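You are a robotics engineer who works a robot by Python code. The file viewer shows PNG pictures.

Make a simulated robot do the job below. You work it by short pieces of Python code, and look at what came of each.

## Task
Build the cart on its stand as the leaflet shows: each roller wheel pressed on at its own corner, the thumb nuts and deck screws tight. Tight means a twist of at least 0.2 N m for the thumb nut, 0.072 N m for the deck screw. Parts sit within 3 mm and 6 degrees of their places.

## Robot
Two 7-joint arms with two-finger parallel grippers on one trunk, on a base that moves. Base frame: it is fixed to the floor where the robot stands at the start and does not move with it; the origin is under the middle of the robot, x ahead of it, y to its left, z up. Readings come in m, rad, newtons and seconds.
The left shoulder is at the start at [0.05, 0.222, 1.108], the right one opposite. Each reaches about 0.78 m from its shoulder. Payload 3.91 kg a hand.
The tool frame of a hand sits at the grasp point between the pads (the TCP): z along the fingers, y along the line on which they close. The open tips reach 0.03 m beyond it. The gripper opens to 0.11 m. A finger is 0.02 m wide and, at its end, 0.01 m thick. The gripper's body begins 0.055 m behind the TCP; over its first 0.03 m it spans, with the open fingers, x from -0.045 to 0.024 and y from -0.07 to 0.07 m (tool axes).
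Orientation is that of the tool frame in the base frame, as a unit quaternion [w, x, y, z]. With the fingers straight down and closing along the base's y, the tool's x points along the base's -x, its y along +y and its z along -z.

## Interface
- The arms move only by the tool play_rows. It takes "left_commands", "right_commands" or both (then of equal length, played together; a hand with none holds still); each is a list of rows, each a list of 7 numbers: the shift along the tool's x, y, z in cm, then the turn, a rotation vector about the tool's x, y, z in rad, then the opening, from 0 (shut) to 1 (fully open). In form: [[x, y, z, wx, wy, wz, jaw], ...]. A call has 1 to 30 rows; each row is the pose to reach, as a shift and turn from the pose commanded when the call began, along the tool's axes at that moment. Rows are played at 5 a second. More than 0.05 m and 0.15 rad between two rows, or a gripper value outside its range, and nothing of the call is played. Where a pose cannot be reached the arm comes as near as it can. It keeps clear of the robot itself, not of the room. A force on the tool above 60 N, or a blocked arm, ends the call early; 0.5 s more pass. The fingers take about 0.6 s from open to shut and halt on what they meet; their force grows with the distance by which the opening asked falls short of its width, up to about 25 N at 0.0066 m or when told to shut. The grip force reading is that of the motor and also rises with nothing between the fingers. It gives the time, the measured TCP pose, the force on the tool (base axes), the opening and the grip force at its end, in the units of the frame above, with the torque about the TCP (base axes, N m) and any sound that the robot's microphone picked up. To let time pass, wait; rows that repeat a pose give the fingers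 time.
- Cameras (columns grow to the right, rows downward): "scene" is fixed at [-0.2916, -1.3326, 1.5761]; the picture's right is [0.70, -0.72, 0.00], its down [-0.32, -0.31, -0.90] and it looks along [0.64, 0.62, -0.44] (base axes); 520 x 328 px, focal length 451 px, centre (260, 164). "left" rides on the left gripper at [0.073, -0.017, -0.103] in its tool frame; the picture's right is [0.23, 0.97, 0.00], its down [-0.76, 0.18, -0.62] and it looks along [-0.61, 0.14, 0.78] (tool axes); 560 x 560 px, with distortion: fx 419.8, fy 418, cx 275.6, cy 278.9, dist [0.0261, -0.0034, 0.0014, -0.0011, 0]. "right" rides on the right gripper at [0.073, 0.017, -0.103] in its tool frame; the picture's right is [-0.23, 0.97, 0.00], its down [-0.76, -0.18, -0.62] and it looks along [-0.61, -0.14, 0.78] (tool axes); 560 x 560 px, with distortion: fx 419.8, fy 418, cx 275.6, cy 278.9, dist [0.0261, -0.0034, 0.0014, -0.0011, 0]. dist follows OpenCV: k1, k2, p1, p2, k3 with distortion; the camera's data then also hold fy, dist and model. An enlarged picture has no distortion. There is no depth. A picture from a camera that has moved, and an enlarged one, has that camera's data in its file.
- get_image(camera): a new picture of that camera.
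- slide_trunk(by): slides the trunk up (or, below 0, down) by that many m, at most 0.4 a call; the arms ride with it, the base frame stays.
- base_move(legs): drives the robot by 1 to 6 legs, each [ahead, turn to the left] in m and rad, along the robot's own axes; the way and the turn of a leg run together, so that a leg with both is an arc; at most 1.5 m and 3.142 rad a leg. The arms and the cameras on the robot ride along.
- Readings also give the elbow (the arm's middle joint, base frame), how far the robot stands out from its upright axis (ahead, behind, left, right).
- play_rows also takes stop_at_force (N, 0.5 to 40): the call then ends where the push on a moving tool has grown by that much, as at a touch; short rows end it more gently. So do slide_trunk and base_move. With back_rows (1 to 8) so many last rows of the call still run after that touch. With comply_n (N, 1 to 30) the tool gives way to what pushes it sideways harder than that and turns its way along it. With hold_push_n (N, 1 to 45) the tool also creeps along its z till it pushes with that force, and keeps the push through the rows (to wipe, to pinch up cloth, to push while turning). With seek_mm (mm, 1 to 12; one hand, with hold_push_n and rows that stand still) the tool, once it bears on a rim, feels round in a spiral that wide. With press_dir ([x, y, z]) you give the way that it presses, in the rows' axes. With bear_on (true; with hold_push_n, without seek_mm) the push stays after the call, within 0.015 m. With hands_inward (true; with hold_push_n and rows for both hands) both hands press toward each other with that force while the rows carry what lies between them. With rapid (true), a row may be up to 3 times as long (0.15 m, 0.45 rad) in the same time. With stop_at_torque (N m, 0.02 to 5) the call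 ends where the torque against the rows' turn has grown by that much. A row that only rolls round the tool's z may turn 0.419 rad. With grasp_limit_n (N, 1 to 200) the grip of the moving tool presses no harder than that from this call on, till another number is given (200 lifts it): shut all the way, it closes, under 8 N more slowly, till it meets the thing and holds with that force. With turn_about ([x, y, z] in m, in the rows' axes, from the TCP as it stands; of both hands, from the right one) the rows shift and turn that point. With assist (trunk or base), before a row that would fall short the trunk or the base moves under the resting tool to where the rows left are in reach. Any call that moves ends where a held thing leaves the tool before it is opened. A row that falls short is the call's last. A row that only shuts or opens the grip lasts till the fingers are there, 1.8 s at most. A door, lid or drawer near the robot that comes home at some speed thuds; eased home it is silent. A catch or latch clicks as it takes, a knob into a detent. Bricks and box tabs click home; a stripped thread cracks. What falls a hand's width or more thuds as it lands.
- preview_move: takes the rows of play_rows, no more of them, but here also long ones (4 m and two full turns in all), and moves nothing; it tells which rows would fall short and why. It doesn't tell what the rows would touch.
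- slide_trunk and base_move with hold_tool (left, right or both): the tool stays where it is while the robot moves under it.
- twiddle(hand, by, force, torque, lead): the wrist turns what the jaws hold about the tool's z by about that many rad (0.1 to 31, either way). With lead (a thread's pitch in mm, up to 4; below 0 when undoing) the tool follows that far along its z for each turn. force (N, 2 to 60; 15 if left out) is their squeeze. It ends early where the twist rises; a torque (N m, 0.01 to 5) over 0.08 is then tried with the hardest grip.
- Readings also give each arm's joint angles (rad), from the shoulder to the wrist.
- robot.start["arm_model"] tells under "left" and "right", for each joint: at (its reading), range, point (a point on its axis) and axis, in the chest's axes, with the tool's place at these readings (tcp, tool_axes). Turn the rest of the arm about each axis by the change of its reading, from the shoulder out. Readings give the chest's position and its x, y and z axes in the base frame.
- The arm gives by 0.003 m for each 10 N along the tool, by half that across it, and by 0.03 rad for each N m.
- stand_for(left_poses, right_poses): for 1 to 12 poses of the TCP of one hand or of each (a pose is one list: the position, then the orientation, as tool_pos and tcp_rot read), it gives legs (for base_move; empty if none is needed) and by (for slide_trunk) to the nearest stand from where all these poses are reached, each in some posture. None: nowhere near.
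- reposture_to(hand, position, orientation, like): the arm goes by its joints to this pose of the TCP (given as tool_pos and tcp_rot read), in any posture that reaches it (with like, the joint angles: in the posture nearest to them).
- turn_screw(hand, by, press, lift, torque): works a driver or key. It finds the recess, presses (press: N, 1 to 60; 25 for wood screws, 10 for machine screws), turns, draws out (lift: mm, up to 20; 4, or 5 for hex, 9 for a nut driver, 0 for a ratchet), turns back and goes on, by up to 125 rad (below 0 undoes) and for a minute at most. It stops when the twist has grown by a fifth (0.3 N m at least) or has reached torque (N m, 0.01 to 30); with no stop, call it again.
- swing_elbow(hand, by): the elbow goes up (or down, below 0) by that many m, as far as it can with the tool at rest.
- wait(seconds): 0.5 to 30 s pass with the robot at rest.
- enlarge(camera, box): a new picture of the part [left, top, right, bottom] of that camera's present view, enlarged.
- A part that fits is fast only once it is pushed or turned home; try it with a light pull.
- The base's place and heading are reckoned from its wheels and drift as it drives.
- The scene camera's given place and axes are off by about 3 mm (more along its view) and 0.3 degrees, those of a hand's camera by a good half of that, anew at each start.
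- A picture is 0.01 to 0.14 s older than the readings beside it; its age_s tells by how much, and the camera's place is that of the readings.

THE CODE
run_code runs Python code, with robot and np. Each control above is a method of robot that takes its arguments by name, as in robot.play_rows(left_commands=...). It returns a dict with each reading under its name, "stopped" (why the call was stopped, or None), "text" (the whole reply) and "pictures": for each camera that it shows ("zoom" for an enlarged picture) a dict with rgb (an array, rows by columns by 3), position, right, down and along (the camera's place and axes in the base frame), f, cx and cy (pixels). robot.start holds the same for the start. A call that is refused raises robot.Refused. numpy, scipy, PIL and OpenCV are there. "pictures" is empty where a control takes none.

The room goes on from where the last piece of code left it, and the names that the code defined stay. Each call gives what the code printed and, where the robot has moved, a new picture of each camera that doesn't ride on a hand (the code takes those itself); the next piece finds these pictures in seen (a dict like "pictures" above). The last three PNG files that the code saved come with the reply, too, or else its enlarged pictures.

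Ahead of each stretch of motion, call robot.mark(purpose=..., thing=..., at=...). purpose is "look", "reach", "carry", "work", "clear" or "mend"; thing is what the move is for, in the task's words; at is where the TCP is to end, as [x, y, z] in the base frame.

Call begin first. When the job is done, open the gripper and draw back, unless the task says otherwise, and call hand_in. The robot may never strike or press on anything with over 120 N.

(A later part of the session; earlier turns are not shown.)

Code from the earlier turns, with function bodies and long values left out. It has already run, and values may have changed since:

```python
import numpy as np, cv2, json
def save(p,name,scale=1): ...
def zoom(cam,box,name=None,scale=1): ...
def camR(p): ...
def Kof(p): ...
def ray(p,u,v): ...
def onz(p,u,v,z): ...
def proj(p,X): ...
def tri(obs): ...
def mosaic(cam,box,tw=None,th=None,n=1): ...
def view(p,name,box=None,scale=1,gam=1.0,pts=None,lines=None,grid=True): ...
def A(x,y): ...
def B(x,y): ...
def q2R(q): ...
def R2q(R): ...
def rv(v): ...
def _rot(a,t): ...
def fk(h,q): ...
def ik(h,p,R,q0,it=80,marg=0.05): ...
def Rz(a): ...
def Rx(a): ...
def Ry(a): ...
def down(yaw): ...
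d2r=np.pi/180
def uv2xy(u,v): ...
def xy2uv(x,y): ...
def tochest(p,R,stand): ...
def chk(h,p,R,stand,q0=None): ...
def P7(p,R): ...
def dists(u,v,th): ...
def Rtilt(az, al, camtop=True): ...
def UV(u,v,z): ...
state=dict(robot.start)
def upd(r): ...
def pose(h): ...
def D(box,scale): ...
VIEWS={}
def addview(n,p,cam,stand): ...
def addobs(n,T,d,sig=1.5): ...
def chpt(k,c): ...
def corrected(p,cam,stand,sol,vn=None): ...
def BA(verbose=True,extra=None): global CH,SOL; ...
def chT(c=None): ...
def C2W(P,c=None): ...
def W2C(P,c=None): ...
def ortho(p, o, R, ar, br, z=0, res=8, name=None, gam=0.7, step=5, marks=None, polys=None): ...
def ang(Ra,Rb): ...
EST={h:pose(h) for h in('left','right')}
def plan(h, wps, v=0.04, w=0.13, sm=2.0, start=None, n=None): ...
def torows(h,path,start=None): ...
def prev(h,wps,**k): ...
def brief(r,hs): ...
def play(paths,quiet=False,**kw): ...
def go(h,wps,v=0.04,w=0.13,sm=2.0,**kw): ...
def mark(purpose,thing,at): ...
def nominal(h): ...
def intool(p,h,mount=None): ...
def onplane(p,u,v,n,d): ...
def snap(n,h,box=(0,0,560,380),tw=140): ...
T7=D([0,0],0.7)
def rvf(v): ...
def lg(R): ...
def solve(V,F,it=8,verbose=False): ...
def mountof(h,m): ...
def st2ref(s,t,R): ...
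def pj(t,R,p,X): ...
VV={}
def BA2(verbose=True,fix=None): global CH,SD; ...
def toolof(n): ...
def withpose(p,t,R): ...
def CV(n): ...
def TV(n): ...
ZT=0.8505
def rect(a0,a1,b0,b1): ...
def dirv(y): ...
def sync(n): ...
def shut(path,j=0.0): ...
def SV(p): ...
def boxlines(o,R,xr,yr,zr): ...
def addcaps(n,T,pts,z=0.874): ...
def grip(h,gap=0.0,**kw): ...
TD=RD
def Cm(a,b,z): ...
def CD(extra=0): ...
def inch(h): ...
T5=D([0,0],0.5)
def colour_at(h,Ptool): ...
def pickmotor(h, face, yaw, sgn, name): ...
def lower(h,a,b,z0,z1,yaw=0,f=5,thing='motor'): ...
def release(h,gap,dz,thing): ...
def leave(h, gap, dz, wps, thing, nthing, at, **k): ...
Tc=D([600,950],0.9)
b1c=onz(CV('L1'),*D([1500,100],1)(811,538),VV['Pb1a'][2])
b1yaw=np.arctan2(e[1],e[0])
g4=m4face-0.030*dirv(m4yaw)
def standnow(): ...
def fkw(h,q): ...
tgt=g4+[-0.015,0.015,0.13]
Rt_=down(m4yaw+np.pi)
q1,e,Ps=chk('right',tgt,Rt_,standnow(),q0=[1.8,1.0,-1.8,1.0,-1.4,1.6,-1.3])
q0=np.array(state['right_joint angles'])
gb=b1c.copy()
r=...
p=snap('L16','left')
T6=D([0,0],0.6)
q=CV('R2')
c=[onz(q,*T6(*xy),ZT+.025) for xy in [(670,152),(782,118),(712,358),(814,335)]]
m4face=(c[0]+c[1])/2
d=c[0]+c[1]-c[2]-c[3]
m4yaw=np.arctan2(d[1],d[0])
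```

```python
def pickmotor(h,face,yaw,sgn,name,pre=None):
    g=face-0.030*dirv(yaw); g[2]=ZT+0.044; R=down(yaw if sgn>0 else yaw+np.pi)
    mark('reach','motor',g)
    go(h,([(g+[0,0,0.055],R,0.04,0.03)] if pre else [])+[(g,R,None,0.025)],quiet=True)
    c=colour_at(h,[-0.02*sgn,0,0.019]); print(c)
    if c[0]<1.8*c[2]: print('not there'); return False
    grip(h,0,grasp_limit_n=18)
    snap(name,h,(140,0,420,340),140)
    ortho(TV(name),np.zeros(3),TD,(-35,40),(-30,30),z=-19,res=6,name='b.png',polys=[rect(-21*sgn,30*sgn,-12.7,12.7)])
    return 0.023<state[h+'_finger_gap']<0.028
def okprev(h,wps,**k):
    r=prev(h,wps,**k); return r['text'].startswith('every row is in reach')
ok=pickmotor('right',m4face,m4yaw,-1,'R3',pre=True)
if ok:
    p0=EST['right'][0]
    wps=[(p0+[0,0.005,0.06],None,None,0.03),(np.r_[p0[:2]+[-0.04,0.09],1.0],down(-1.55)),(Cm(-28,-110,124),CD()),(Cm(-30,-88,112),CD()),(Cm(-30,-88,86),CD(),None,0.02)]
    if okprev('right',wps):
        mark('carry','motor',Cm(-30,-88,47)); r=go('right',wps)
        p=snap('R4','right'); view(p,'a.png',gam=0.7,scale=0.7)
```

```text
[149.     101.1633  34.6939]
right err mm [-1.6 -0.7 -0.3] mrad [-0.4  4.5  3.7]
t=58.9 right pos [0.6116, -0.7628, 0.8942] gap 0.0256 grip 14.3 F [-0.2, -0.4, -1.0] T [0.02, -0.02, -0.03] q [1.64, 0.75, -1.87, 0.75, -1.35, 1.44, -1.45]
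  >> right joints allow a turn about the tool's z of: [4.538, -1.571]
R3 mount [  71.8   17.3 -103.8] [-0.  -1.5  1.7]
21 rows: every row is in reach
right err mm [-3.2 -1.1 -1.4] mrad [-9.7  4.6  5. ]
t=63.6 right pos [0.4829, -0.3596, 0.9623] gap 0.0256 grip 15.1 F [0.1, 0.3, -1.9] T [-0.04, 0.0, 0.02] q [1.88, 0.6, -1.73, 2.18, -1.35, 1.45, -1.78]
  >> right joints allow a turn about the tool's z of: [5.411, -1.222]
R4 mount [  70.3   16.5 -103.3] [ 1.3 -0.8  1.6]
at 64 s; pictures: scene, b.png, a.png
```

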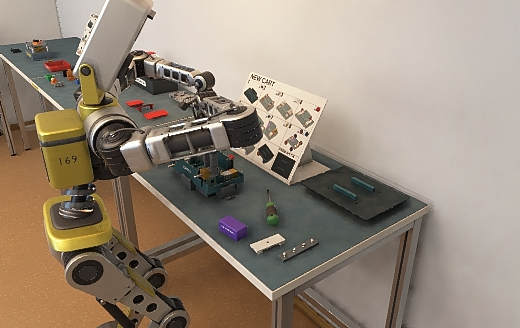

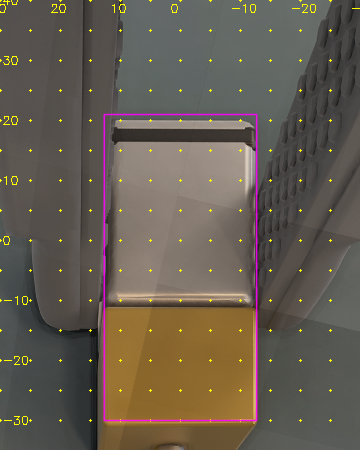

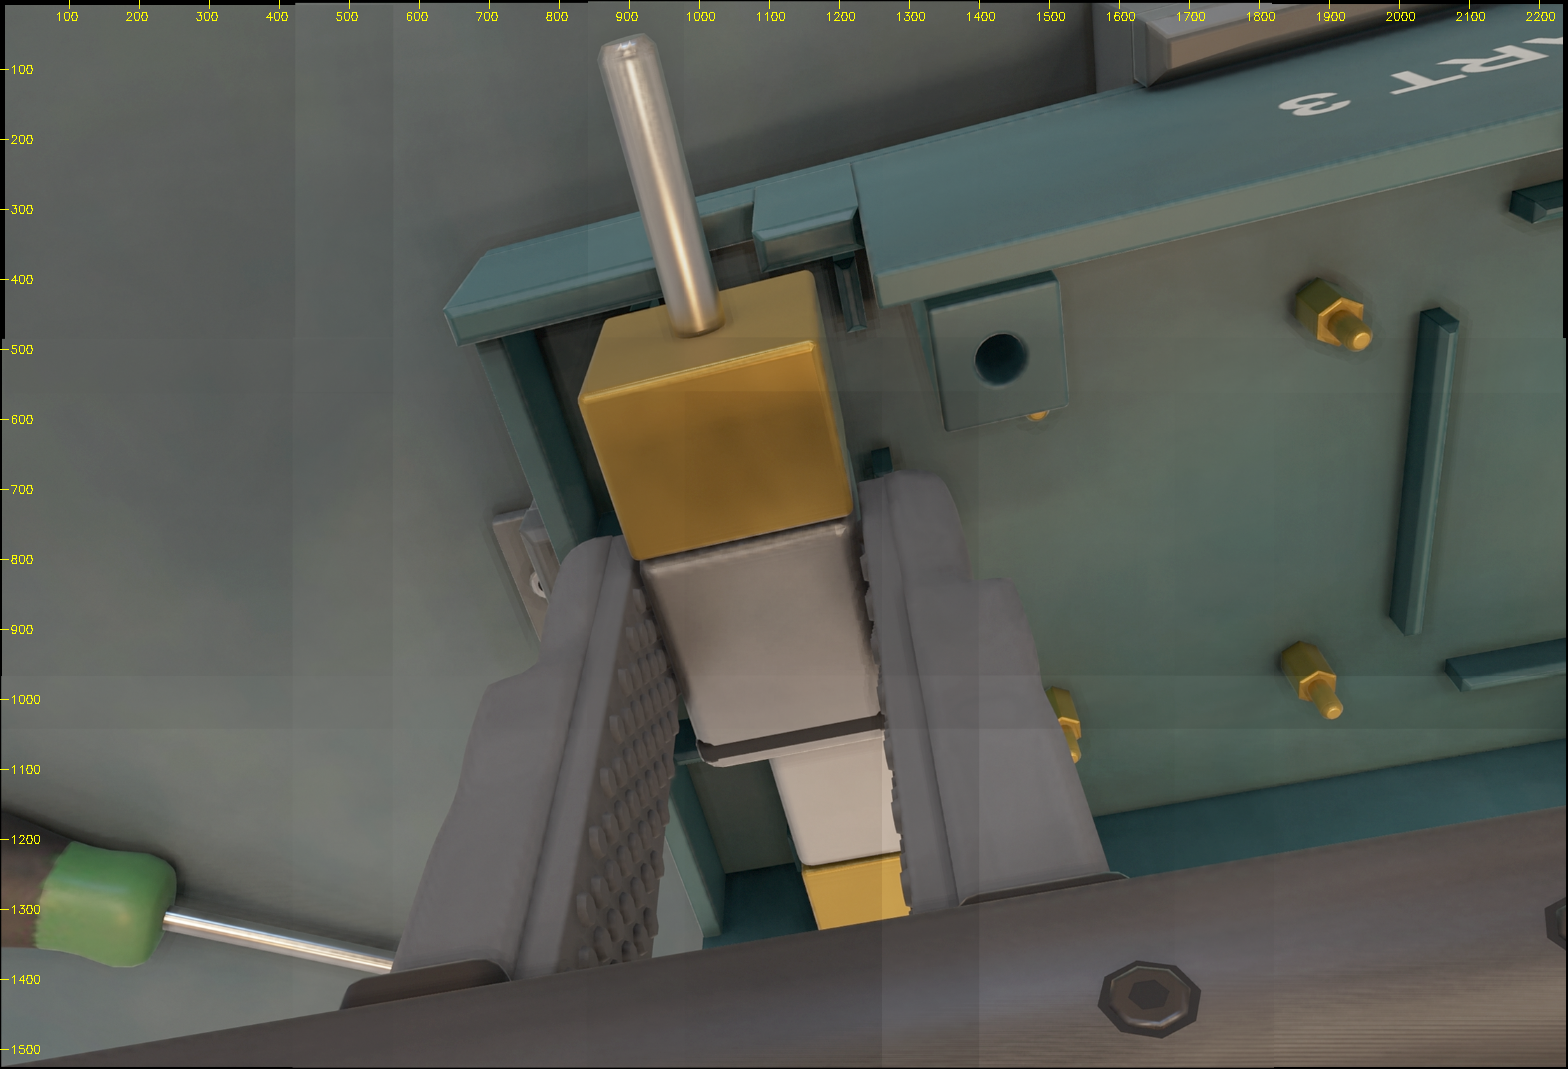

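```python
addobs('R4',T7,dict(postNR=(1001,359),brassNL=(1361,340),brassFL=(1333,713),cNR=(487,253)),1.8)
BA2(0); sync('R4'); inch('right')
r=lower('right',-29.5,-88,77,45)
p=snap('R5','right'); view(p,'a.png',[400,0,2240,1400],gam=0.7,scale=0.5)
```

```text
tool in chassis [-32.48 -89.4   84.65] rot deg [-0.53  0.27  0.24]
right err mm [ 0.4 -0.3  3.8] mrad [2.2 3.9 2.9]
STOPPED stopped in row 10 (right hand): the force on the tool changed by as much as was asked; the commanded pose now lies on the row's line, as far along as the tool got
t=66.2 right pos [0.487, -0.3589, 0.9265] gap 0.0256 grip 14.4 F [-0.9, 0.3, 1.0] T [-0.02, -0.03, 0.01] q [1.82, 0.59, -1.8, 2.18, -1.45, 1.38, -1.77]
  >> right joints allow a turn about the tool's z of: [5.236, -1.222] | stopped in row 10 (right hand): the force on the tool changed by as much as was asked; the commanded pose now lies on the row's line, as far along as the tool got
tool in chassis [-29.06 -88.24  48.78] rot deg [0.1  0.24 0.16]
R5 mount [  72.3   16.6 -102.6] [ 0.4 -1.1  0.1]
at 66 s; pictures: scene, a.png
```

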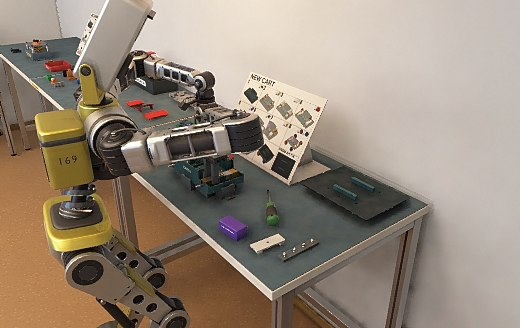

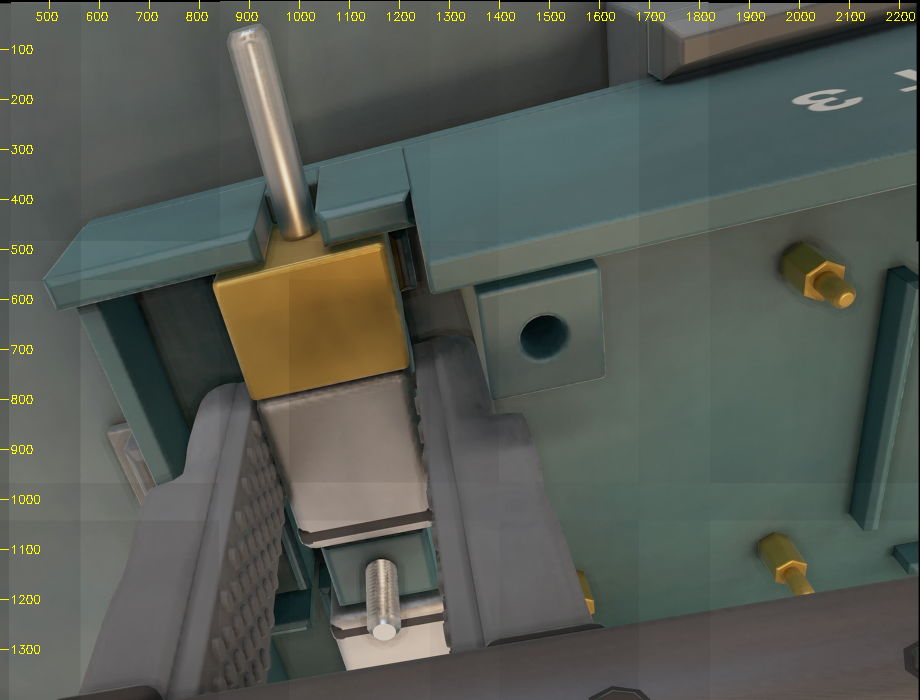

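```python
addobs('R5',D([400,0],0.5),dict(postNR=(544,336),brassNL=(846,297),studR=(384,632),cNR=(87,225)),2.5); BA2(0); sync('R5'); inch('right')
b2c=VV['Pbar2'].copy(); e=VV['Pb2d']+VV['Pb2c']-VV['Pb2a']-VV['Pb2b']; b2yaw=np.arctan2(e[1],e[0]); print(b2c,b2yaw/d2r)
gb2=b2c.copy(); gb2[2]=ZT+0.033
wps=[(np.r_[0.45,-0.52,1.0],down(b2yaw),0.046),(gb2+[0,0.01,0.085],None),(gb2+[0,0,0.05],None,None,0.025)]
if okprev('right',[(EST['right'][0]+[0,0,0.075],None)]+wps+[(gb2,None)]):
    r=leave('right',0.033,0.075,wps,'motor','clamp bar',gb2)
    p=snap('R6','right'); view(p,'a.png',gam=0.75,scale=0.5)
def pickbar(h,c,yaw,name):
    g=c.copy(); g[2]=ZT+0.033; mark('reach','clamp bar',g)
    go(h,[(g,down(yaw),None,0.02)],quiet=True)
    cc=colour_at(h,[0.02,0,0.023]); print(cc)
    if cc[0]<140: print('not there'); return False
    grip(h,0,grasp_limit_n=15)
    snap(name,h,(140,0,420,340),140)
    ortho(TV(name),np.zeros(3),TD,(-50,50),(-25,25),z=-23,res=6,name='b.png',polys=[rect(-45,45,-16.5,16.5)],marks=[(0,0,3.65)])
    return 0.029<state[h+'_finger_gap']<0.036
e=VV['Pb1b']-VV['Pb1a']; b1yaw=np.arctan2(e[1],e[0]); sync('L16')
ok=pickbar('left',VV['Pbar1'],b1yaw,'L17')
if ok:
    p0=EST['left'][0]
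    wps=[(p0+[0,0,0.07],None,None,0.03),(np.r_[p0[:2]+[-0.04,-0.015],0.985],down(-0.35)),(Cm(8,92,108),CD()),(Cm(0,88,86),CD(),None,0.02)]
    if okprev('left',wps):
        mark('carry','clamp bar',Cm(0,88,55)); r=go('left',wps)
        p=snap('L18','left'); view(p,'c.png',gam=0.7,scale=0.7)
```

```text
tool in chassis [-29.37 -87.95  48.44] rot deg [0.16 0.27 0.09]
[ 0.4174 -0.6686  0.8605] -12.02883765497662
15 rows: every row is in reach
right err mm [-1.   1.1 -1. ] mrad [-0.8 -8.  -4.5]
t=70.0 right pos [0.4164, -0.6675, 0.9325] gap 0.0454 grip 0.0 F [-0.7, 0.0, 0.2] T [-0.03, 0.01, 0.01] q [1.77, 1.52, -1.73, 2.0, -1.55, 1.6, -2.76]
  >> right joints allow a turn about the tool's z of: [5.76, -0.175]
R6 mount [  72.    16.  -103.8] [0.5 1.2 0.1]
[189.1837 157.3469 125.8367]
left err mm [ 0.1 -0.5 -1.1] mrad [ 3.9 -1.   6.4]
t=72.5 left pos [0.6715, -0.1076, 0.8824] gap 0.0322 grip 14.7 F [0.2, 0.1, 0.3] T [0.0, 0.02, -0.01] q [1.71, 0.86, -1.86, 1.88, -1.54, 1.37, -2.32]
  >> left joints allow a turn about the tool's z of: [0.524, -5.236]
L17 mount [  71.5  -16.1 -104.6] [ 1.7 -0.6  1.7]
10 rows: every row is in reach
left err mm [-0.  -0.7 -1.2] mrad [ 4.  -0.3  0.6]
t=74.8 left pos [0.5381, -0.1885, 0.9626] gap 0.0321 grip 15.1 F [0.5, 0.4, -0.2] T [0.02, 0.0, 0.01] q [1.91, 0.6, -1.75, 2.18, -1.34, 1.43, -1.42]
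  >> left joints allow a turn about the tool's z of: [1.571, -4.887]
L18 mount [  70.2  -16.2 -103.5] [ 0.9 -1.2 -1.4]
at 75 s; pictures: scene, a.png, b.png, c.png
```

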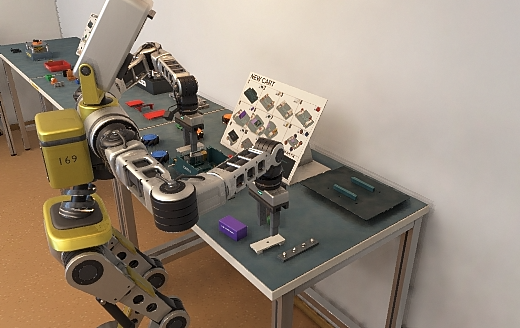

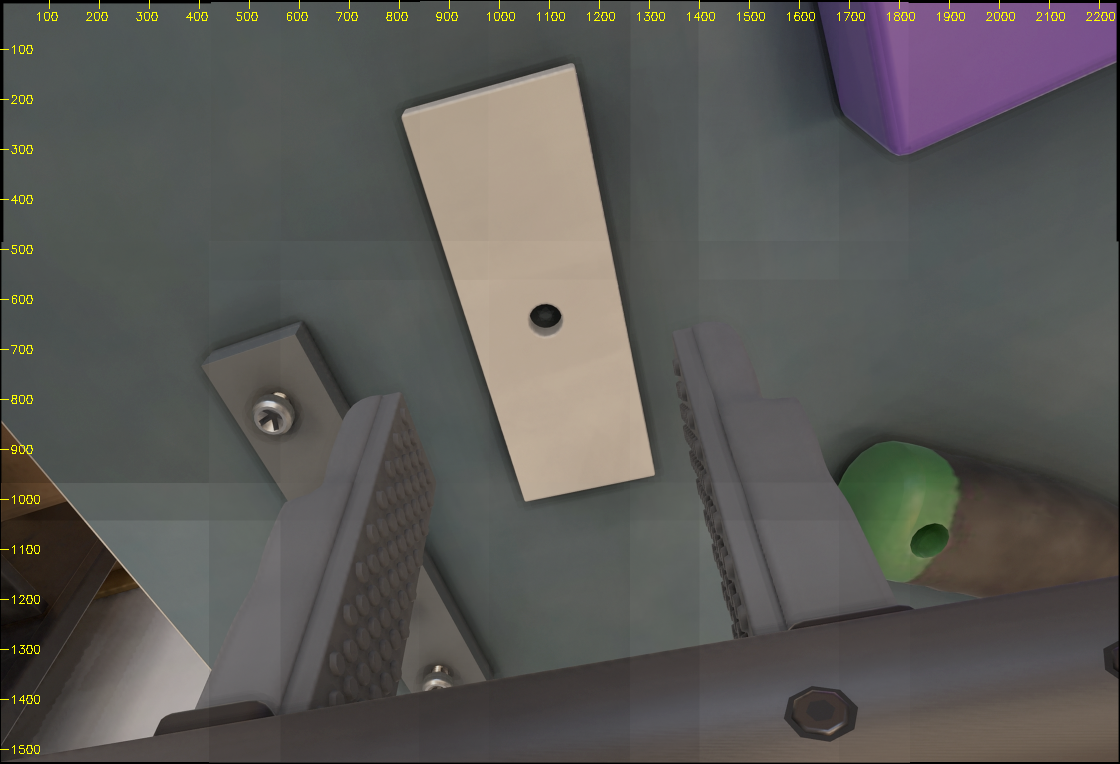

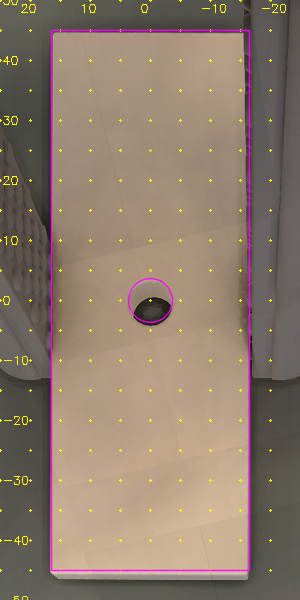

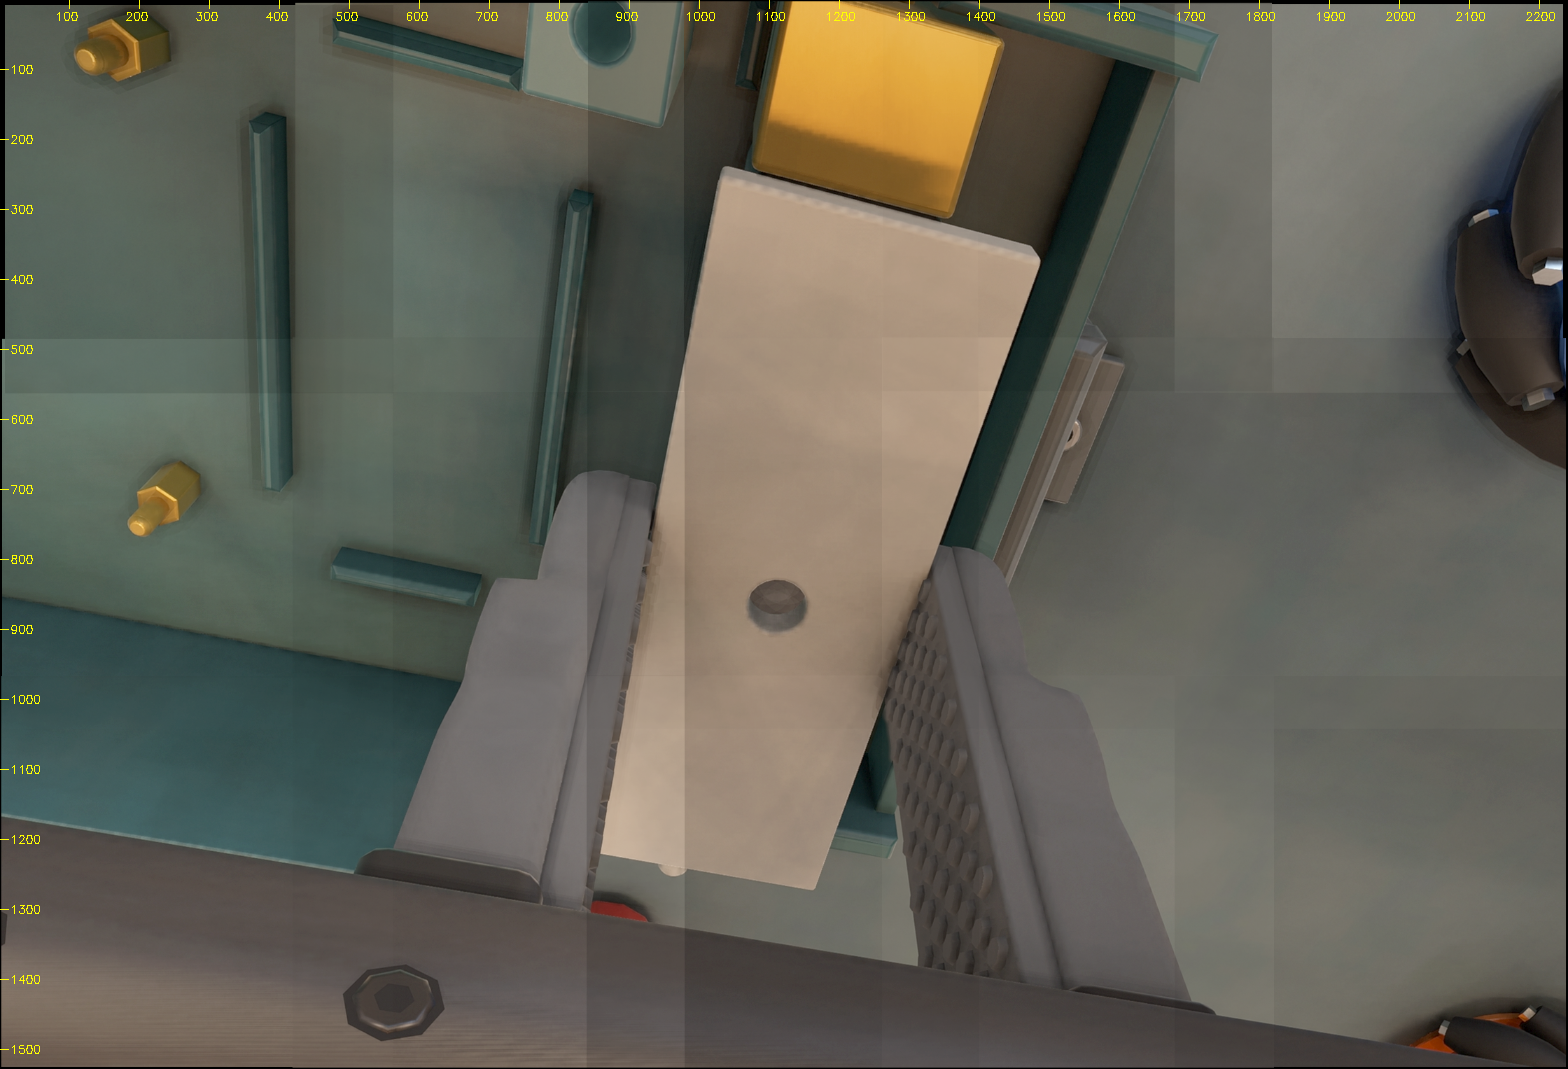

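```python
addobs('L18',T7,dict(brassNL=(87,58),brassFL=(139,525),postNL=(603,31)),1.8); addcaps('L18',T7,[(1548,271),(1538,398)])
BA2(0); sync('L18'); inch('left')
def heldpt(n,T,xy,z): return onplane(TV(n),*T(*xy),[0,0,1],z/1000)*1000
for zz in (22.5,23,23.5): 
    c=np.array([heldpt('L18',T7,xy,zz) for xy in [(721,181),(1040,260),(815,889),(777,605)]]); print(zz,c.round(2).tolist())
```

```text
tool in chassis [ 0.04 87.61 86.19] rot deg [0.21 0.01 0.09]
22.5 [[45.26, -16.12, 22.5], [45.47, 16.51, 22.5], [-43.98, 16.29, 22.5], [0.97, -0.07, 22.5]]
23 [[45.16, -16.12, 23.0], [45.37, 16.65, 23.0], [-44.44, 16.42, 23.0], [0.68, -0.0, 23.0]]
23.5 [[45.05, -16.11, 23.5], [45.26, 16.78, 23.5], [-44.9, 16.56, 23.5], [0.4, 0.07, 23.5]]
at 75 s; pictures: none, as the robot has not moved
```

```python
r=lower('left',0.45,88.1,78,52,f=4,thing='clamp bar')
p=snap('L19','left'); view(p,'a.png',[500,0,1800,1400],gam=0.7,scale=0.5)
```

```text
left err mm [0.1 0.9 5.6] mrad [ 4.1  1.7 -1.2]
STOPPED stopped in row 8 (left hand): the force on the tool changed by as much as was asked; the commanded pose now lies on the row's line, as far along as the tool got
t=77.0 left pos [0.5387, -0.1869, 0.9353] gap 0.0321 grip 15.1 F [-0.3, 0.6, 0.8] T [0.02, 0.01, -0.05] q [1.85, 0.59, -1.8, 2.19, -1.42, 1.39, -1.4]
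  >> left joints allow a turn about the tool's z of: [1.571, -4.887] | stopped in row 8 (left hand): the force on the tool changed by as much as was asked; the commanded pose now lies on the row's line, as far along as the tool got
tool in chassis [ 0.41 88.98 57.64] rot deg [ 0.22  0.13 -0.07]
L19 mount [  71.8  -17.7 -102.3] [-0.7  0.1 -0.6]
at 77 s; pictures: scene, a.png
```

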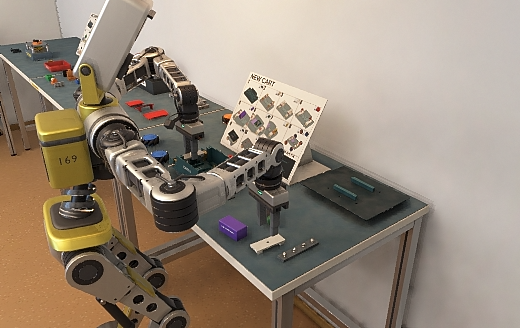

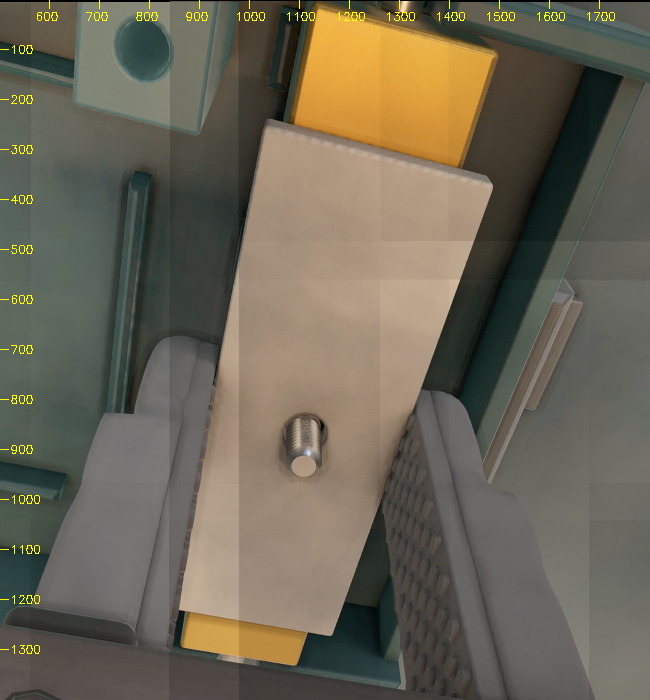

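```python
Tq=D([500,0],0.5)
addobs('L19',Tq,dict(studL=(304,466),postNL=(142,47)),2.2); BA2(0); sync('L19'); inch('left')
q=CV('L19')
for zz in (28.5,29.5,30.5): print(zz,[np.round(W2C(onz(q,*Tq(*xy),CH['z']+zz/1000))*1000,1).tolist() for xy in [(317,9),(497,55),(298,665),(181,648)]])
for zz in (32,33,34): print(zz,[np.round(W2C(onz(q,*Tq(*xy),CH['z']+zz/1000))*1000,1).tolist() for xy in [(266,127),(492,186),(332,635),(179,610)]])
z=SV(zoom('scene',[160,135,246,189])); view(z,'a.png',[60,40,330,230],4,gam=0.7)
```

```text
tool in chassis [ 0.81 88.38 56.57] rot deg [ 0.24  0.08 -0.05]
28.5 [[-58.9, 76.2, 28.5], [-59.3, 101.1, 28.5], [60.4, 101.2, 28.5], [61.0, 75.3, 28.5]]
29.5 [[-58.9, 76.2, 29.5], [-59.4, 100.8, 29.5], [59.4, 101.0, 29.5], [60.0, 75.3, 29.5]]
30.5 [[-59.0, 76.1, 30.5], [-59.4, 100.6, 30.5], [58.4, 100.7, 30.5], [59.0, 75.2, 30.5]]
32 [[-44.4, 72.5, 32.0], [-44.1, 105.5, 32.0], [46.7, 105.3, 32.0], [46.9, 73.3, 32.0]]
33 [[-44.6, 72.5, 33.0], [-44.3, 105.3, 33.0], [45.8, 105.0, 33.0], [45.9, 73.3, 33.0]]
34 [[-44.8, 72.5, 34.0], [-44.6, 105.0, 34.0], [44.9, 104.8, 34.0], [45.0, 73.2, 34.0]]
at 77 s; pictures: a.png
```

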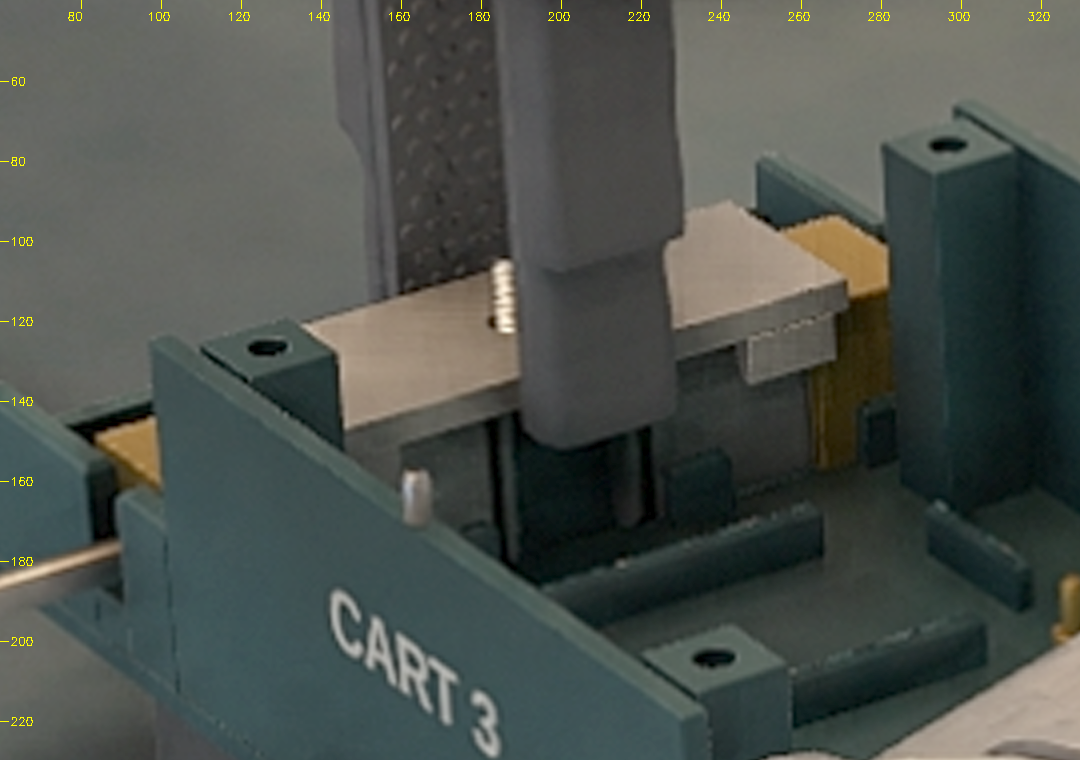

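```python
def Rwheel(side,al,roll=0):
    # tool pose on the cart; side=+1 far (outer face +a), -1 near
    return Rz(CH['yaw']+(0 if side>0 else np.pi))@Rx(roll)@Ry(np.pi/2)@Rtilt(0,al)
def wheelpose(side,b,al,out=0,roll=0):
    R=Rwheel(side,al,roll); c=Cm(side*(88+out),b,16.5); return c-R[:,2]*0.021,R
for h,side,b_ in (('left',-1,88),('right',-1,-88),('left',-1,-88),('left',1,88),('right',1,-88),('left',1,-88)):
    for al in (55,62):
        ps=[P7(*wheelpose(side,b_,al*d2r,o)) for o in (0,30)]
        r=robot.stand_for(**{h+'_poses':ps}); print(h,side,b_,al,r['text'].replace('\n',' '))
n1=VV['Pnut1']
for y in (0.3,0.9):
    r=robot.stand_for(left_poses=[P7([n1[0],n1[1],0.8825],down(y)),P7([n1[0]+0.01,n1[1],0.92],down(y))]); print('nut1',r['text'].replace('\n',' '))
```

```text
left -1 88 55 legs: [[0.0, -0.785], [-0.1061, 0.0], [0.0, 0.785]] by: 0.0
left -1 88 62 legs: [[-0.075, 0.0]] by: 0.0
right -1 -88 55 legs: [[0.0, 0.785], [-0.1061, 0.0], [0.0, -0.785]] by: 0.0
right -1 -88 62 legs: [[0.0, 0.785], [-0.1061, 0.0], [0.0, -0.785]] by: 0.0
left -1 -88 55 legs: [[-0.075, 0.0]] by: 0.0
left -1 -88 62 legs: [] by: 0.0
left 1 88 55 legs: [[0.0, -0.262]] by: 0.0
left 1 88 62 legs: [[0.0, -0.262]] by: 0.0
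right 1 -88 55 legs: [[0.0, 0.524]] by: 0.0
right 1 -88 62 legs: [[0.0, -1.571], [-0.075, 0.0], [0.0, 1.833]] by: 0.0
left 1 -88 55 legs: [[0.0, -1.571], [0.15, 0.0], [0.0, 1.047]] by: 0.0
left 1 -88 62 legs: [[0.0, -1.571], [0.15, 0.0], [0.0, 1.309]] by: 0.0
nut1 legs: [[0.0, -1.571], [0.075, 0.0], [0.0, 1.571]] by: 0.0
nut1 legs: [[0.0, -1.571], [0.075, 0.0], [0.0, 1.571]] by: 0.0
at 77 s; pictures: scene
```

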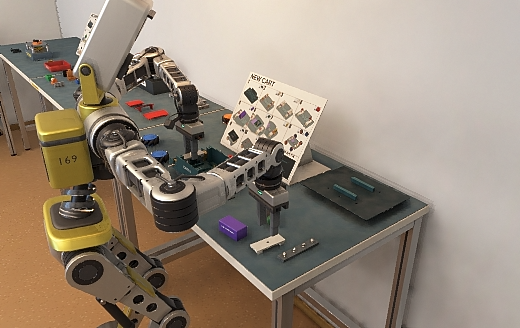

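```python
sn=standnow(); print(sn)
QL=np.array([1.8,0.6,-1.8,1.8,-1.3,1.5,0.0])
def shifted(d,dth=0,z=None): return (sn[0]+d*np.cos(sn[2]),sn[1]+d*np.sin(sn[2]),sn[2]+dth,z or sn[3])
for name,s in (('now',sn),('now high',shifted(0,0,1.23)),('back.08',shifted(-0.08)),('back.08 high',shifted(-0.08,0,1.2))):
    print(name)
    for h,side,b_ in (('left',-1,88),('right',-1,-88),('left',-1,-88),('left',1,88),('right',1,-88),('left',1,-88)):
        p_,R_=wheelpose(side,b_,60*d2r,30); q0=QL.copy(); q0[6]=-1 if side<0 else 1
        q,e,Ps=chk(h,p_,R_,s,q0); print('  ',h,side,b_,round(e*1000,1),np.round(q,2),'wrist',np.round(Ps[5],2),'elbow',np.round(Ps[3],2))
    q,e,Ps=chk('left',[n1[0],n1[1],0.8825],down(0.9),s,[1.5,1.8,-1.6,2.3,-1.6,1.4,-1]); print('   nut1',round(e*1000,1),np.round(q,2))
```

```text
(0.2046, -0.1766, np.float64(-0.30606457428813877), 1.1087)
now
   left -1 88 70.8 [ 2.06 -0.11 -1.87  2.46 -1.76  1.49 -0.21] wrist [ 0.14  0.01 -0.03] elbow [0.31 0.17 0.13]
   right -1 -88 164.7 [ 1.89  0.56 -2.01  2.46 -2.2   1.55 -0.94] wrist [ 0.25 -0.1  -0.03] elbow [ 0.3  -0.37  0.07]
   left -1 -88 13.5 [ 1.66 -0.35 -1.7   1.97 -1.86  1.82 -0.62] wrist [ 0.14 -0.12 -0.03] elbow [0.32 0.1  0.02]
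   left 1 88 0.0 [ 1.72  0.38 -1.94  1.23 -0.9   1.63  0.93] wrist [ 0.54  0.13 -0.03] elbow [0.33 0.32 0.03]
   right 1 -88 0.1 [ 1.71  0.02 -2.06  0.82 -0.87  1.78  0.52] wrist [ 0.57 -0.04 -0.03] elbow [ 0.35 -0.21  0.03]
   left 1 -88 1.1 [ 1.55 -0.35 -1.84  0.26 -0.95  1.85  0.82] wrist [ 0.57 -0.04 -0.03] elbow [ 0.32  0.1  -0.01]
   nut1 74.9 [ 1.01  2.17 -1.4   2.46 -1.69  1.16 -1.41]
now high
   left -1 88 0.1 [ 1.48 -0.14 -2.31  2.45 -2.33  1.72 -0.2 ] wrist [ 0.1   0.05 -0.15] elbow [ 0.34  0.17 -0.04]
   right -1 -88 50.7 [ 1.46  0.33 -2.42  2.46 -2.81  1.61 -0.81] wrist [ 0.16 -0.11 -0.18] elbow [ 0.33 -0.31 -0.05]
   left -1 -88 0.2 [ 1.23 -0.35 -1.97  1.84 -2.29  1.82 -0.69] wrist [ 0.13 -0.12 -0.15] elbow [ 0.3  0.1 -0.1]
   left 1 88 0.0 [ 1.41  0.33 -1.84  1.08 -1.14  1.54  0.86] wrist [ 0.54  0.13 -0.15] elbow [ 0.33  0.3  -0.05]
   right 1 -88 0.0 [ 1.39 -0.05 -1.94  0.57 -1.15  1.71  0.42] wrist [ 0.57 -0.04 -0.15] elbow [ 0.34 -0.19 -0.06]
   left 1 -88 37.3 [ 1.29 -0.35 -1.71  0.08 -1.23  1.71  0.66] wrist [ 0.57 -0.   -0.15] elbow [ 0.31  0.1  -0.08]
   nut1 0.0 [ 0.63  1.8  -1.56  2.43 -2.25  0.86 -1.04]
back.08
   left -1 88 19.2 [ 1.98  0.18 -1.98  2.46 -1.92  1.48 -0.6 ] wrist [ 0.19  0.04 -0.03] elbow [0.32 0.26 0.11]
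   right -1 -88 60.1 [ 1.74  0.69 -1.89  2.46 -2.21  1.46 -1.32] wrist [ 0.26 -0.12 -0.03] elbow [ 0.29 -0.4   0.03]
   left -1 -88 0.0 [ 1.78 -0.26 -1.79  1.86 -1.84  1.6  -0.83] wrist [ 0.21 -0.12 -0.03] elbow [0.33 0.13 0.05]
   left 1 88 0.2 [ 1.62  0.04 -2.05  0.45 -0.84  1.86  0.57] wrist [ 0.62  0.13 -0.03] elbow [0.35 0.22 0.01]
   right 1 -88 35.5 [ 1.56 -0.26 -2.21  0.08 -0.82  1.96  0.17] wrist [ 0.61 -0.05 -0.02] elbow [ 0.33 -0.13 -0.02]
   left 1 -88 58.5 [ 1.56 -0.35 -1.97  0.08 -0.81  1.83  0.7 ] wrist [ 0.59 -0.   -0.02] elbow [ 0.32  0.1  -0.01]
   nut1 0.0 [ 0.96  1.8  -1.19  2.42 -1.65  1.33 -1.28]
back.08 high
   left -1 88 0.1 [ 1.61  0.16 -2.16  2.4  -2.3   1.59 -0.58] wrist [ 0.18  0.05 -0.12] elbow [ 0.35  0.25 -0.  ]
   right -1 -88 9.1 [ 1.45  0.65 -2.07  2.46 -2.62  1.44 -1.28] wrist [ 0.22 -0.12 -0.13] elbow [ 0.3  -0.39 -0.04]
   left -1 -88 0.0 [ 1.44 -0.26 -1.9   1.77 -2.16  1.65 -0.85] wrist [ 0.21 -0.12 -0.12] elbow [ 0.33  0.13 -0.04]
   left 1 88 3.6 [ 1.38 -0.11 -1.88  0.11 -1.1   1.82  0.4 ] wrist [ 0.62  0.13 -0.12] elbow [ 0.34  0.17 -0.06]
   right 1 -88 44.2 [ 1.4  -0.25 -2.06  0.08 -1.02  1.81  0.16] wrist [ 0.6  -0.06 -0.1 ] elbow [ 0.33 -0.13 -0.06]
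   left 1 -88 65.8 [ 1.39 -0.35 -1.84  0.08 -1.03  1.69  0.65] wrist [ 0.58 -0.   -0.1 ] elbow [ 0.32  0.1  -0.05]
   nut1 0.0 [ 0.82  1.66 -1.41  2.31 -1.94  1.11 -1.19]
at 77 s; pictures: none, as the robot has not moved
```

```python
play({'left':release('left',0.041,0.125,'clamp bar')},quiet=True)
r=upd(robot.slide_trunk(by=0.125,hold_tool='right')); brief(r,['left','right']); print(r['trunk travel left (down, up)'],r['chest position'])
EST['left']=pose('left'); EST['right']=pose('right')
p=snap('L20','left'); view(p,'a.png',gam=0.7,scale=0.7)
p=snap('R7','right'); view(p,'b.png',gam=0.75,scale=0.5)
gn1=n1.copy(); gn1[2]=ZT+0.0325
for y in (0.2,0.6,1.0):
    prev('left',[(gn1+[0.03,0,0.08],down(y),0.04),(gn1+[0.012,0,0.04],None),(gn1+[0,0,0.015],None),(gn1,None)])
```

```text
t=80.0 left pos [0.5399, -0.1871, 1.0589] gap 0.0411 grip 0.1 F [0.3, -0.4, -0.4] T [-0.01, 0.0, 0.04] q [1.84, 0.6, -1.8, 2.2, -1.44, 1.38, -1.4]
t=80.0 right pos [0.4163, -0.6684, 0.9315] gap 0.0454 grip 0.1 F [0.5, 0.0, -0.5] T [0.01, -0.02, 0.0] q [1.5, 1.45, -1.9, 1.92, -1.72, 1.2, -2.74]
[-0.477, 0.006] [0.204, -0.1769, 1.2363]
L20 mount [  73.3  -16.  -103.9] [-0.2  0.1 -0.5]
R7 mount [  72.8   17.4 -103.1] [ 0.6 -0.9 -0.8]
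13 rows: left hand would fall short: row 5, 6, 7, 8, 9, 10, 11, 12, 13 (row 5: joint 4 at its end (1 is at the shoulder); short by 0.01 m and 0.017 rad; another posture of the arm reaches the last pose; with assist the robot looks for a place from which the rows are in reach)
13 rows: left hand would fall short: row 5, 6, 7, 8, 9, 10, 11, 12, 13 (row 5: joint 4 at its end (1 is at the shoulder); short by 0.01 m and 0.017 rad; another posture of the arm reaches the last pose; with assist the robot looks for a place from which the rows are in reach)
13 rows: left hand would fall short: row 5, 6, 7, 8, 9, 10, 11, 12, 13 (row 5: joint 4 at its end (1 is at the shoulder); short by 0.007 m and 0.017 rad; another posture of the arm reaches the last pose; with assist the robot looks for a place from which the rows are in reach)
at 80 s; pictures: scene, a.png, b.png
```

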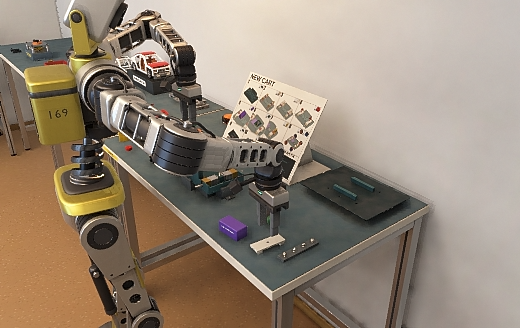

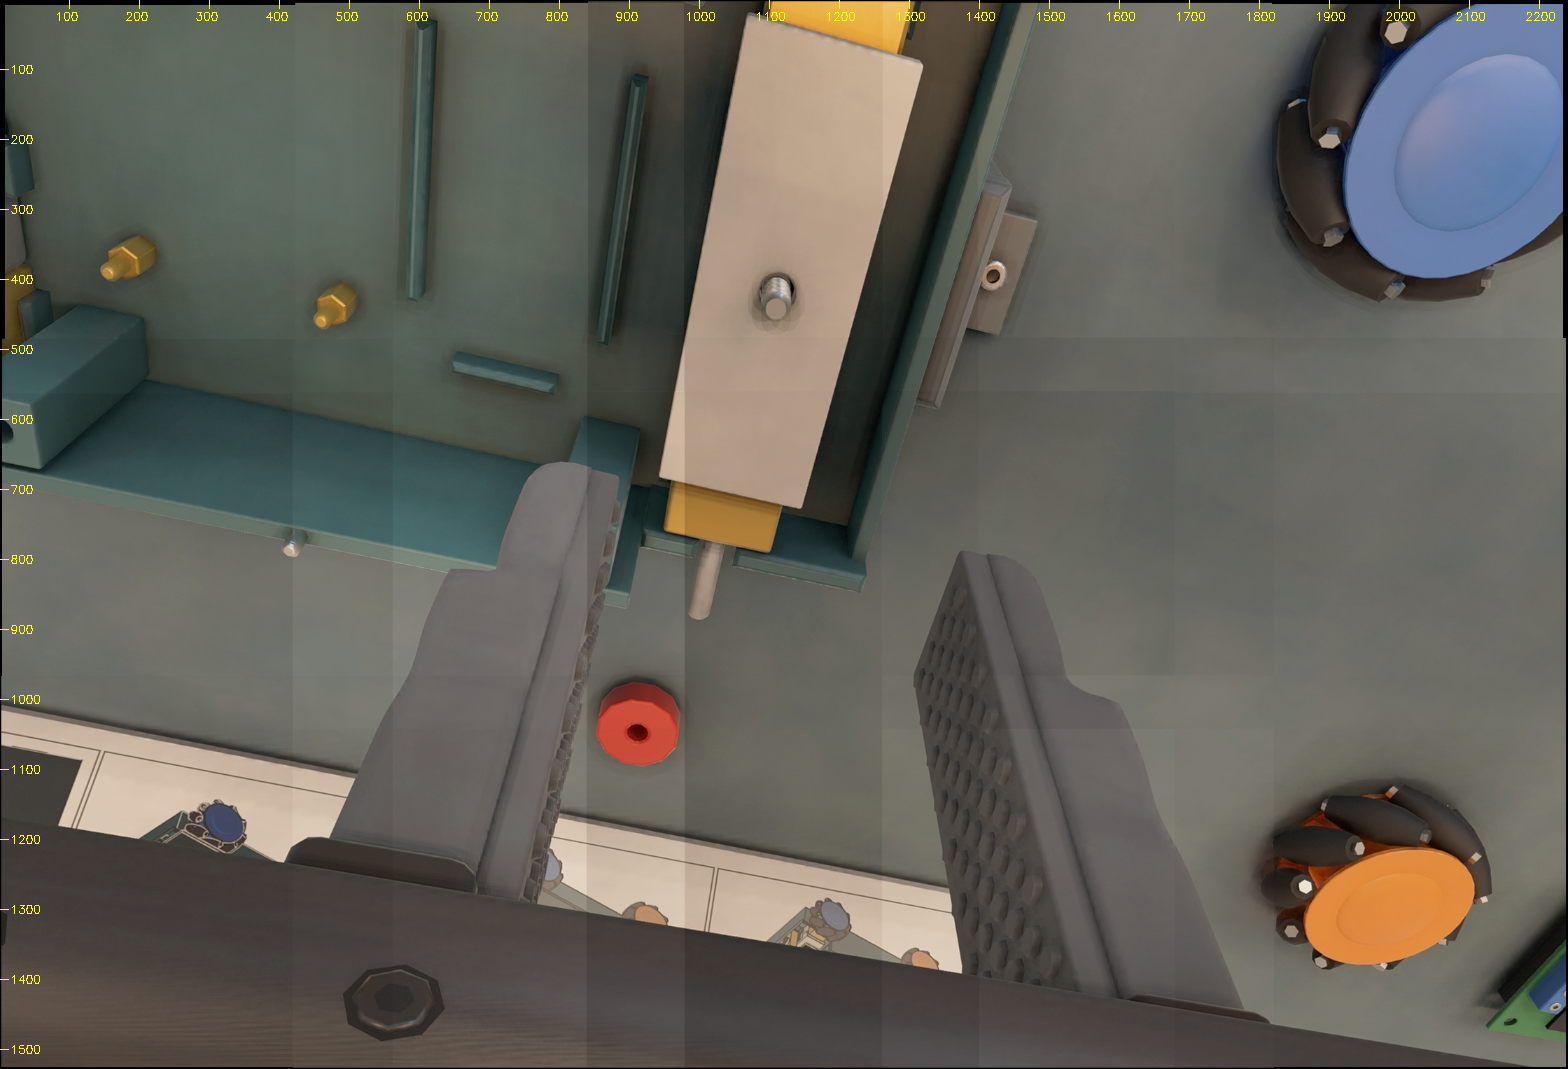

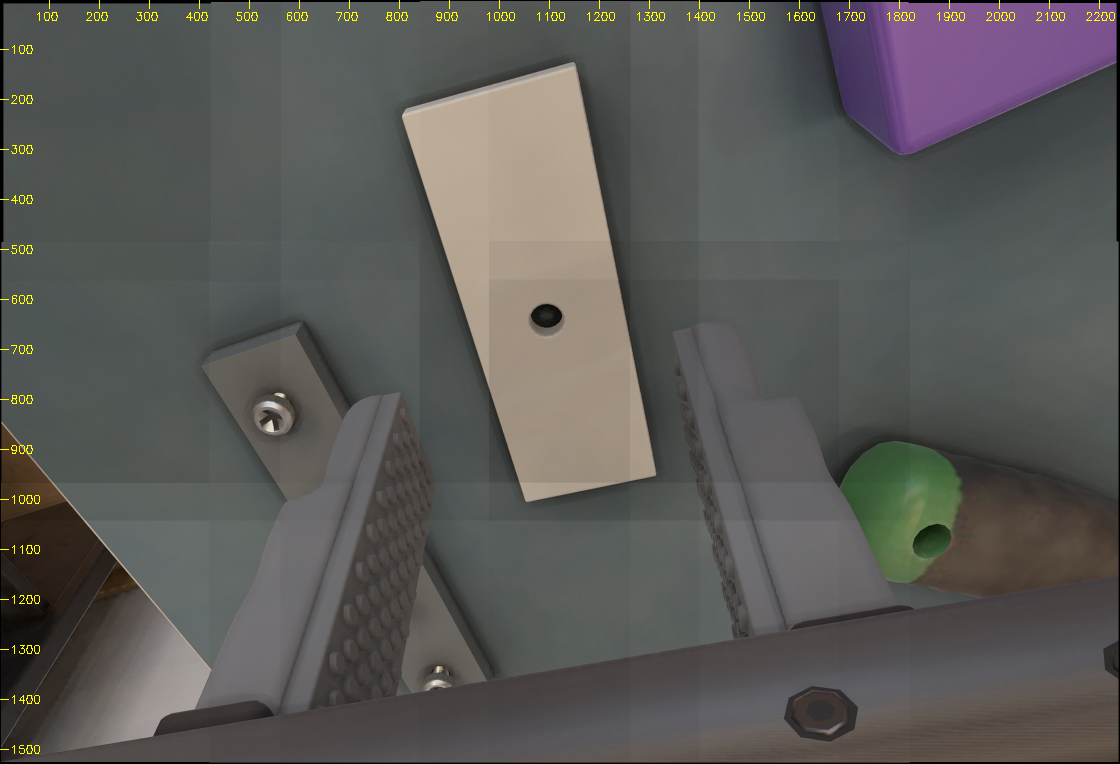

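```python
addobs('L20',T7,dict(studL=(776,309),brassFL=(320,321),brassFR=(107,273),pinF=(291,550),nut2=(637,733),sscrL=(993,276),bh1=(1510,1022)),1.8); addcaps('L20',T7,[(1396,32),(1329,138),(1332,235),(1305,887),(1291,931),(1358,848)])
addobs('R7',T5,dict(bar2=(547,320),b2b=(402,117),b2a=(575,68),b2c=(526,502),b2d=(656,475),s1=(270,419),rkb=(202,366),rka=(296,337),dhole=(932,541)),2.5)
del VIEWS['R6']
BA2(0); sync('L20'); sync('R7')
gn1=VV['Pnut1'].copy(); gn1[2]=ZT+0.0325; print(VV['Pnut1'],VV['Pnut2'])
for y in (0.3,0.9):
    wps=[([0.572,-0.03,0.99],down(y*0.6),0.04),([0.535,0.085,0.945],down(y)),(gn1+[0.026,0.004,0.036],None,None,0.025),(gn1+[0.003,0.001,0.014],None,None,0.01),(gn1,None,None,0.01)]
    prev('left',wps)
```

```text
[0.4722 0.1188 0.8634] [ 0.6892 -0.2155  0.8626]
17 rows: every row is in reach
18 rows: every row is in reach
at 80 s; pictures: scene
```

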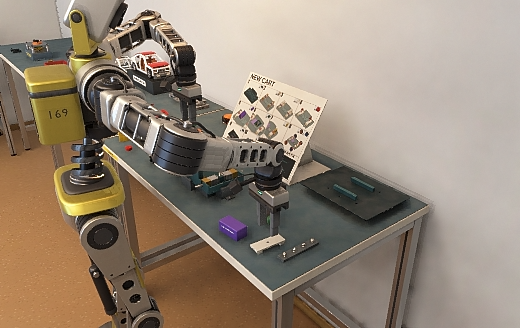

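```python
mark('reach','thumb nut',gn1)
y=0.3
r=go('left',[([0.572,-0.03,0.99],down(y*0.6),0.04),([0.535,0.085,0.945],down(y)),(gn1+[0.026,0.004,0.036],None,None,0.025)])
p=snap('L21','left'); view(p,'a.png',gam=0.75,scale=0.5)
e=VV['Pb2d']+VV['Pb2c']-VV['Pb2a']-VV['Pb2b']; b2yaw=np.arctan2(e[1],e[0])
ok=pickbar('right',VV['Pbar2'],b2yaw,'R8')
if ok:
    p0=EST['right'][0]
    wps=[(p0+[0,0,0.06],None,None,0.03),(np.r_[p0[:2]+[0.03,0.08],0.985],down(-0.2)),(Cm(0,-105,110),CD()),(Cm(0,-88,102),CD()),(Cm(0,-88,86),CD(),None,0.02)]
    if okprev('right',wps):
        mark('carry','clamp bar',Cm(0,-88,56)); r=go('right',wps)
        p=snap('R9','right'); view(p,'c.png',gam=0.7,scale=0.7)
```

```text
left err mm [1.2 0.7 0.6] mrad [-4.9  5.3 -2.9]
t=82.9 left pos [0.4994, 0.1235, 0.9196] gap 0.0411 grip 0.0 F [0.3, -0.6, 0.4] T [0.03, -0.02, -0.01] q [1.59, 1.94, -2.17, 2.43, -2.03, 1.21, -1.97]
  >> left joints allow a turn about the tool's z of: [1.047, -5.411]
L21 mount [  71.2  -16.3 -104.7] [0.2 0.9 1.1]
[190.0612 171.8776 149.9796]
right err mm [-0.5 -0.2  0.8] mrad [ 3.4 -6.4  4.7]
t=85.2 right pos [0.4167, -0.6687, 0.8843] gap 0.0323 grip 14.7 F [-0.1, 0.4, -0.6] T [-0.02, -0.04, 0.03] q [1.43, 1.38, -1.97, 1.84, -1.76, 1.06, -2.73]
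  >> right joints allow a turn about the tool's z of: [5.585, -0.175]
R8 mount [  72.7   17.  -104.1] [ 0.7 -2.5 -0.7]
14 rows: every row is in reach
right err mm [-1.8  1.2  0.1] mrad [-2.2 -3.9 -1.9]
t=88.4 right pos [0.5141, -0.3612, 0.9639] gap 0.0323 grip 15.2 F [-0.1, -0.1, 0.5] T [0.02, -0.02, -0.01] q [1.51, 0.55, -1.8, 2.04, -1.74, 1.36, -1.81]
  >> right joints allow a turn about the tool's z of: [4.887, -1.047]
R9 mount [  71.2   18.2 -104.7] [1.  2.3 1.4]
at 88 s; pictures: scene, a.png, b.png, c.png
```

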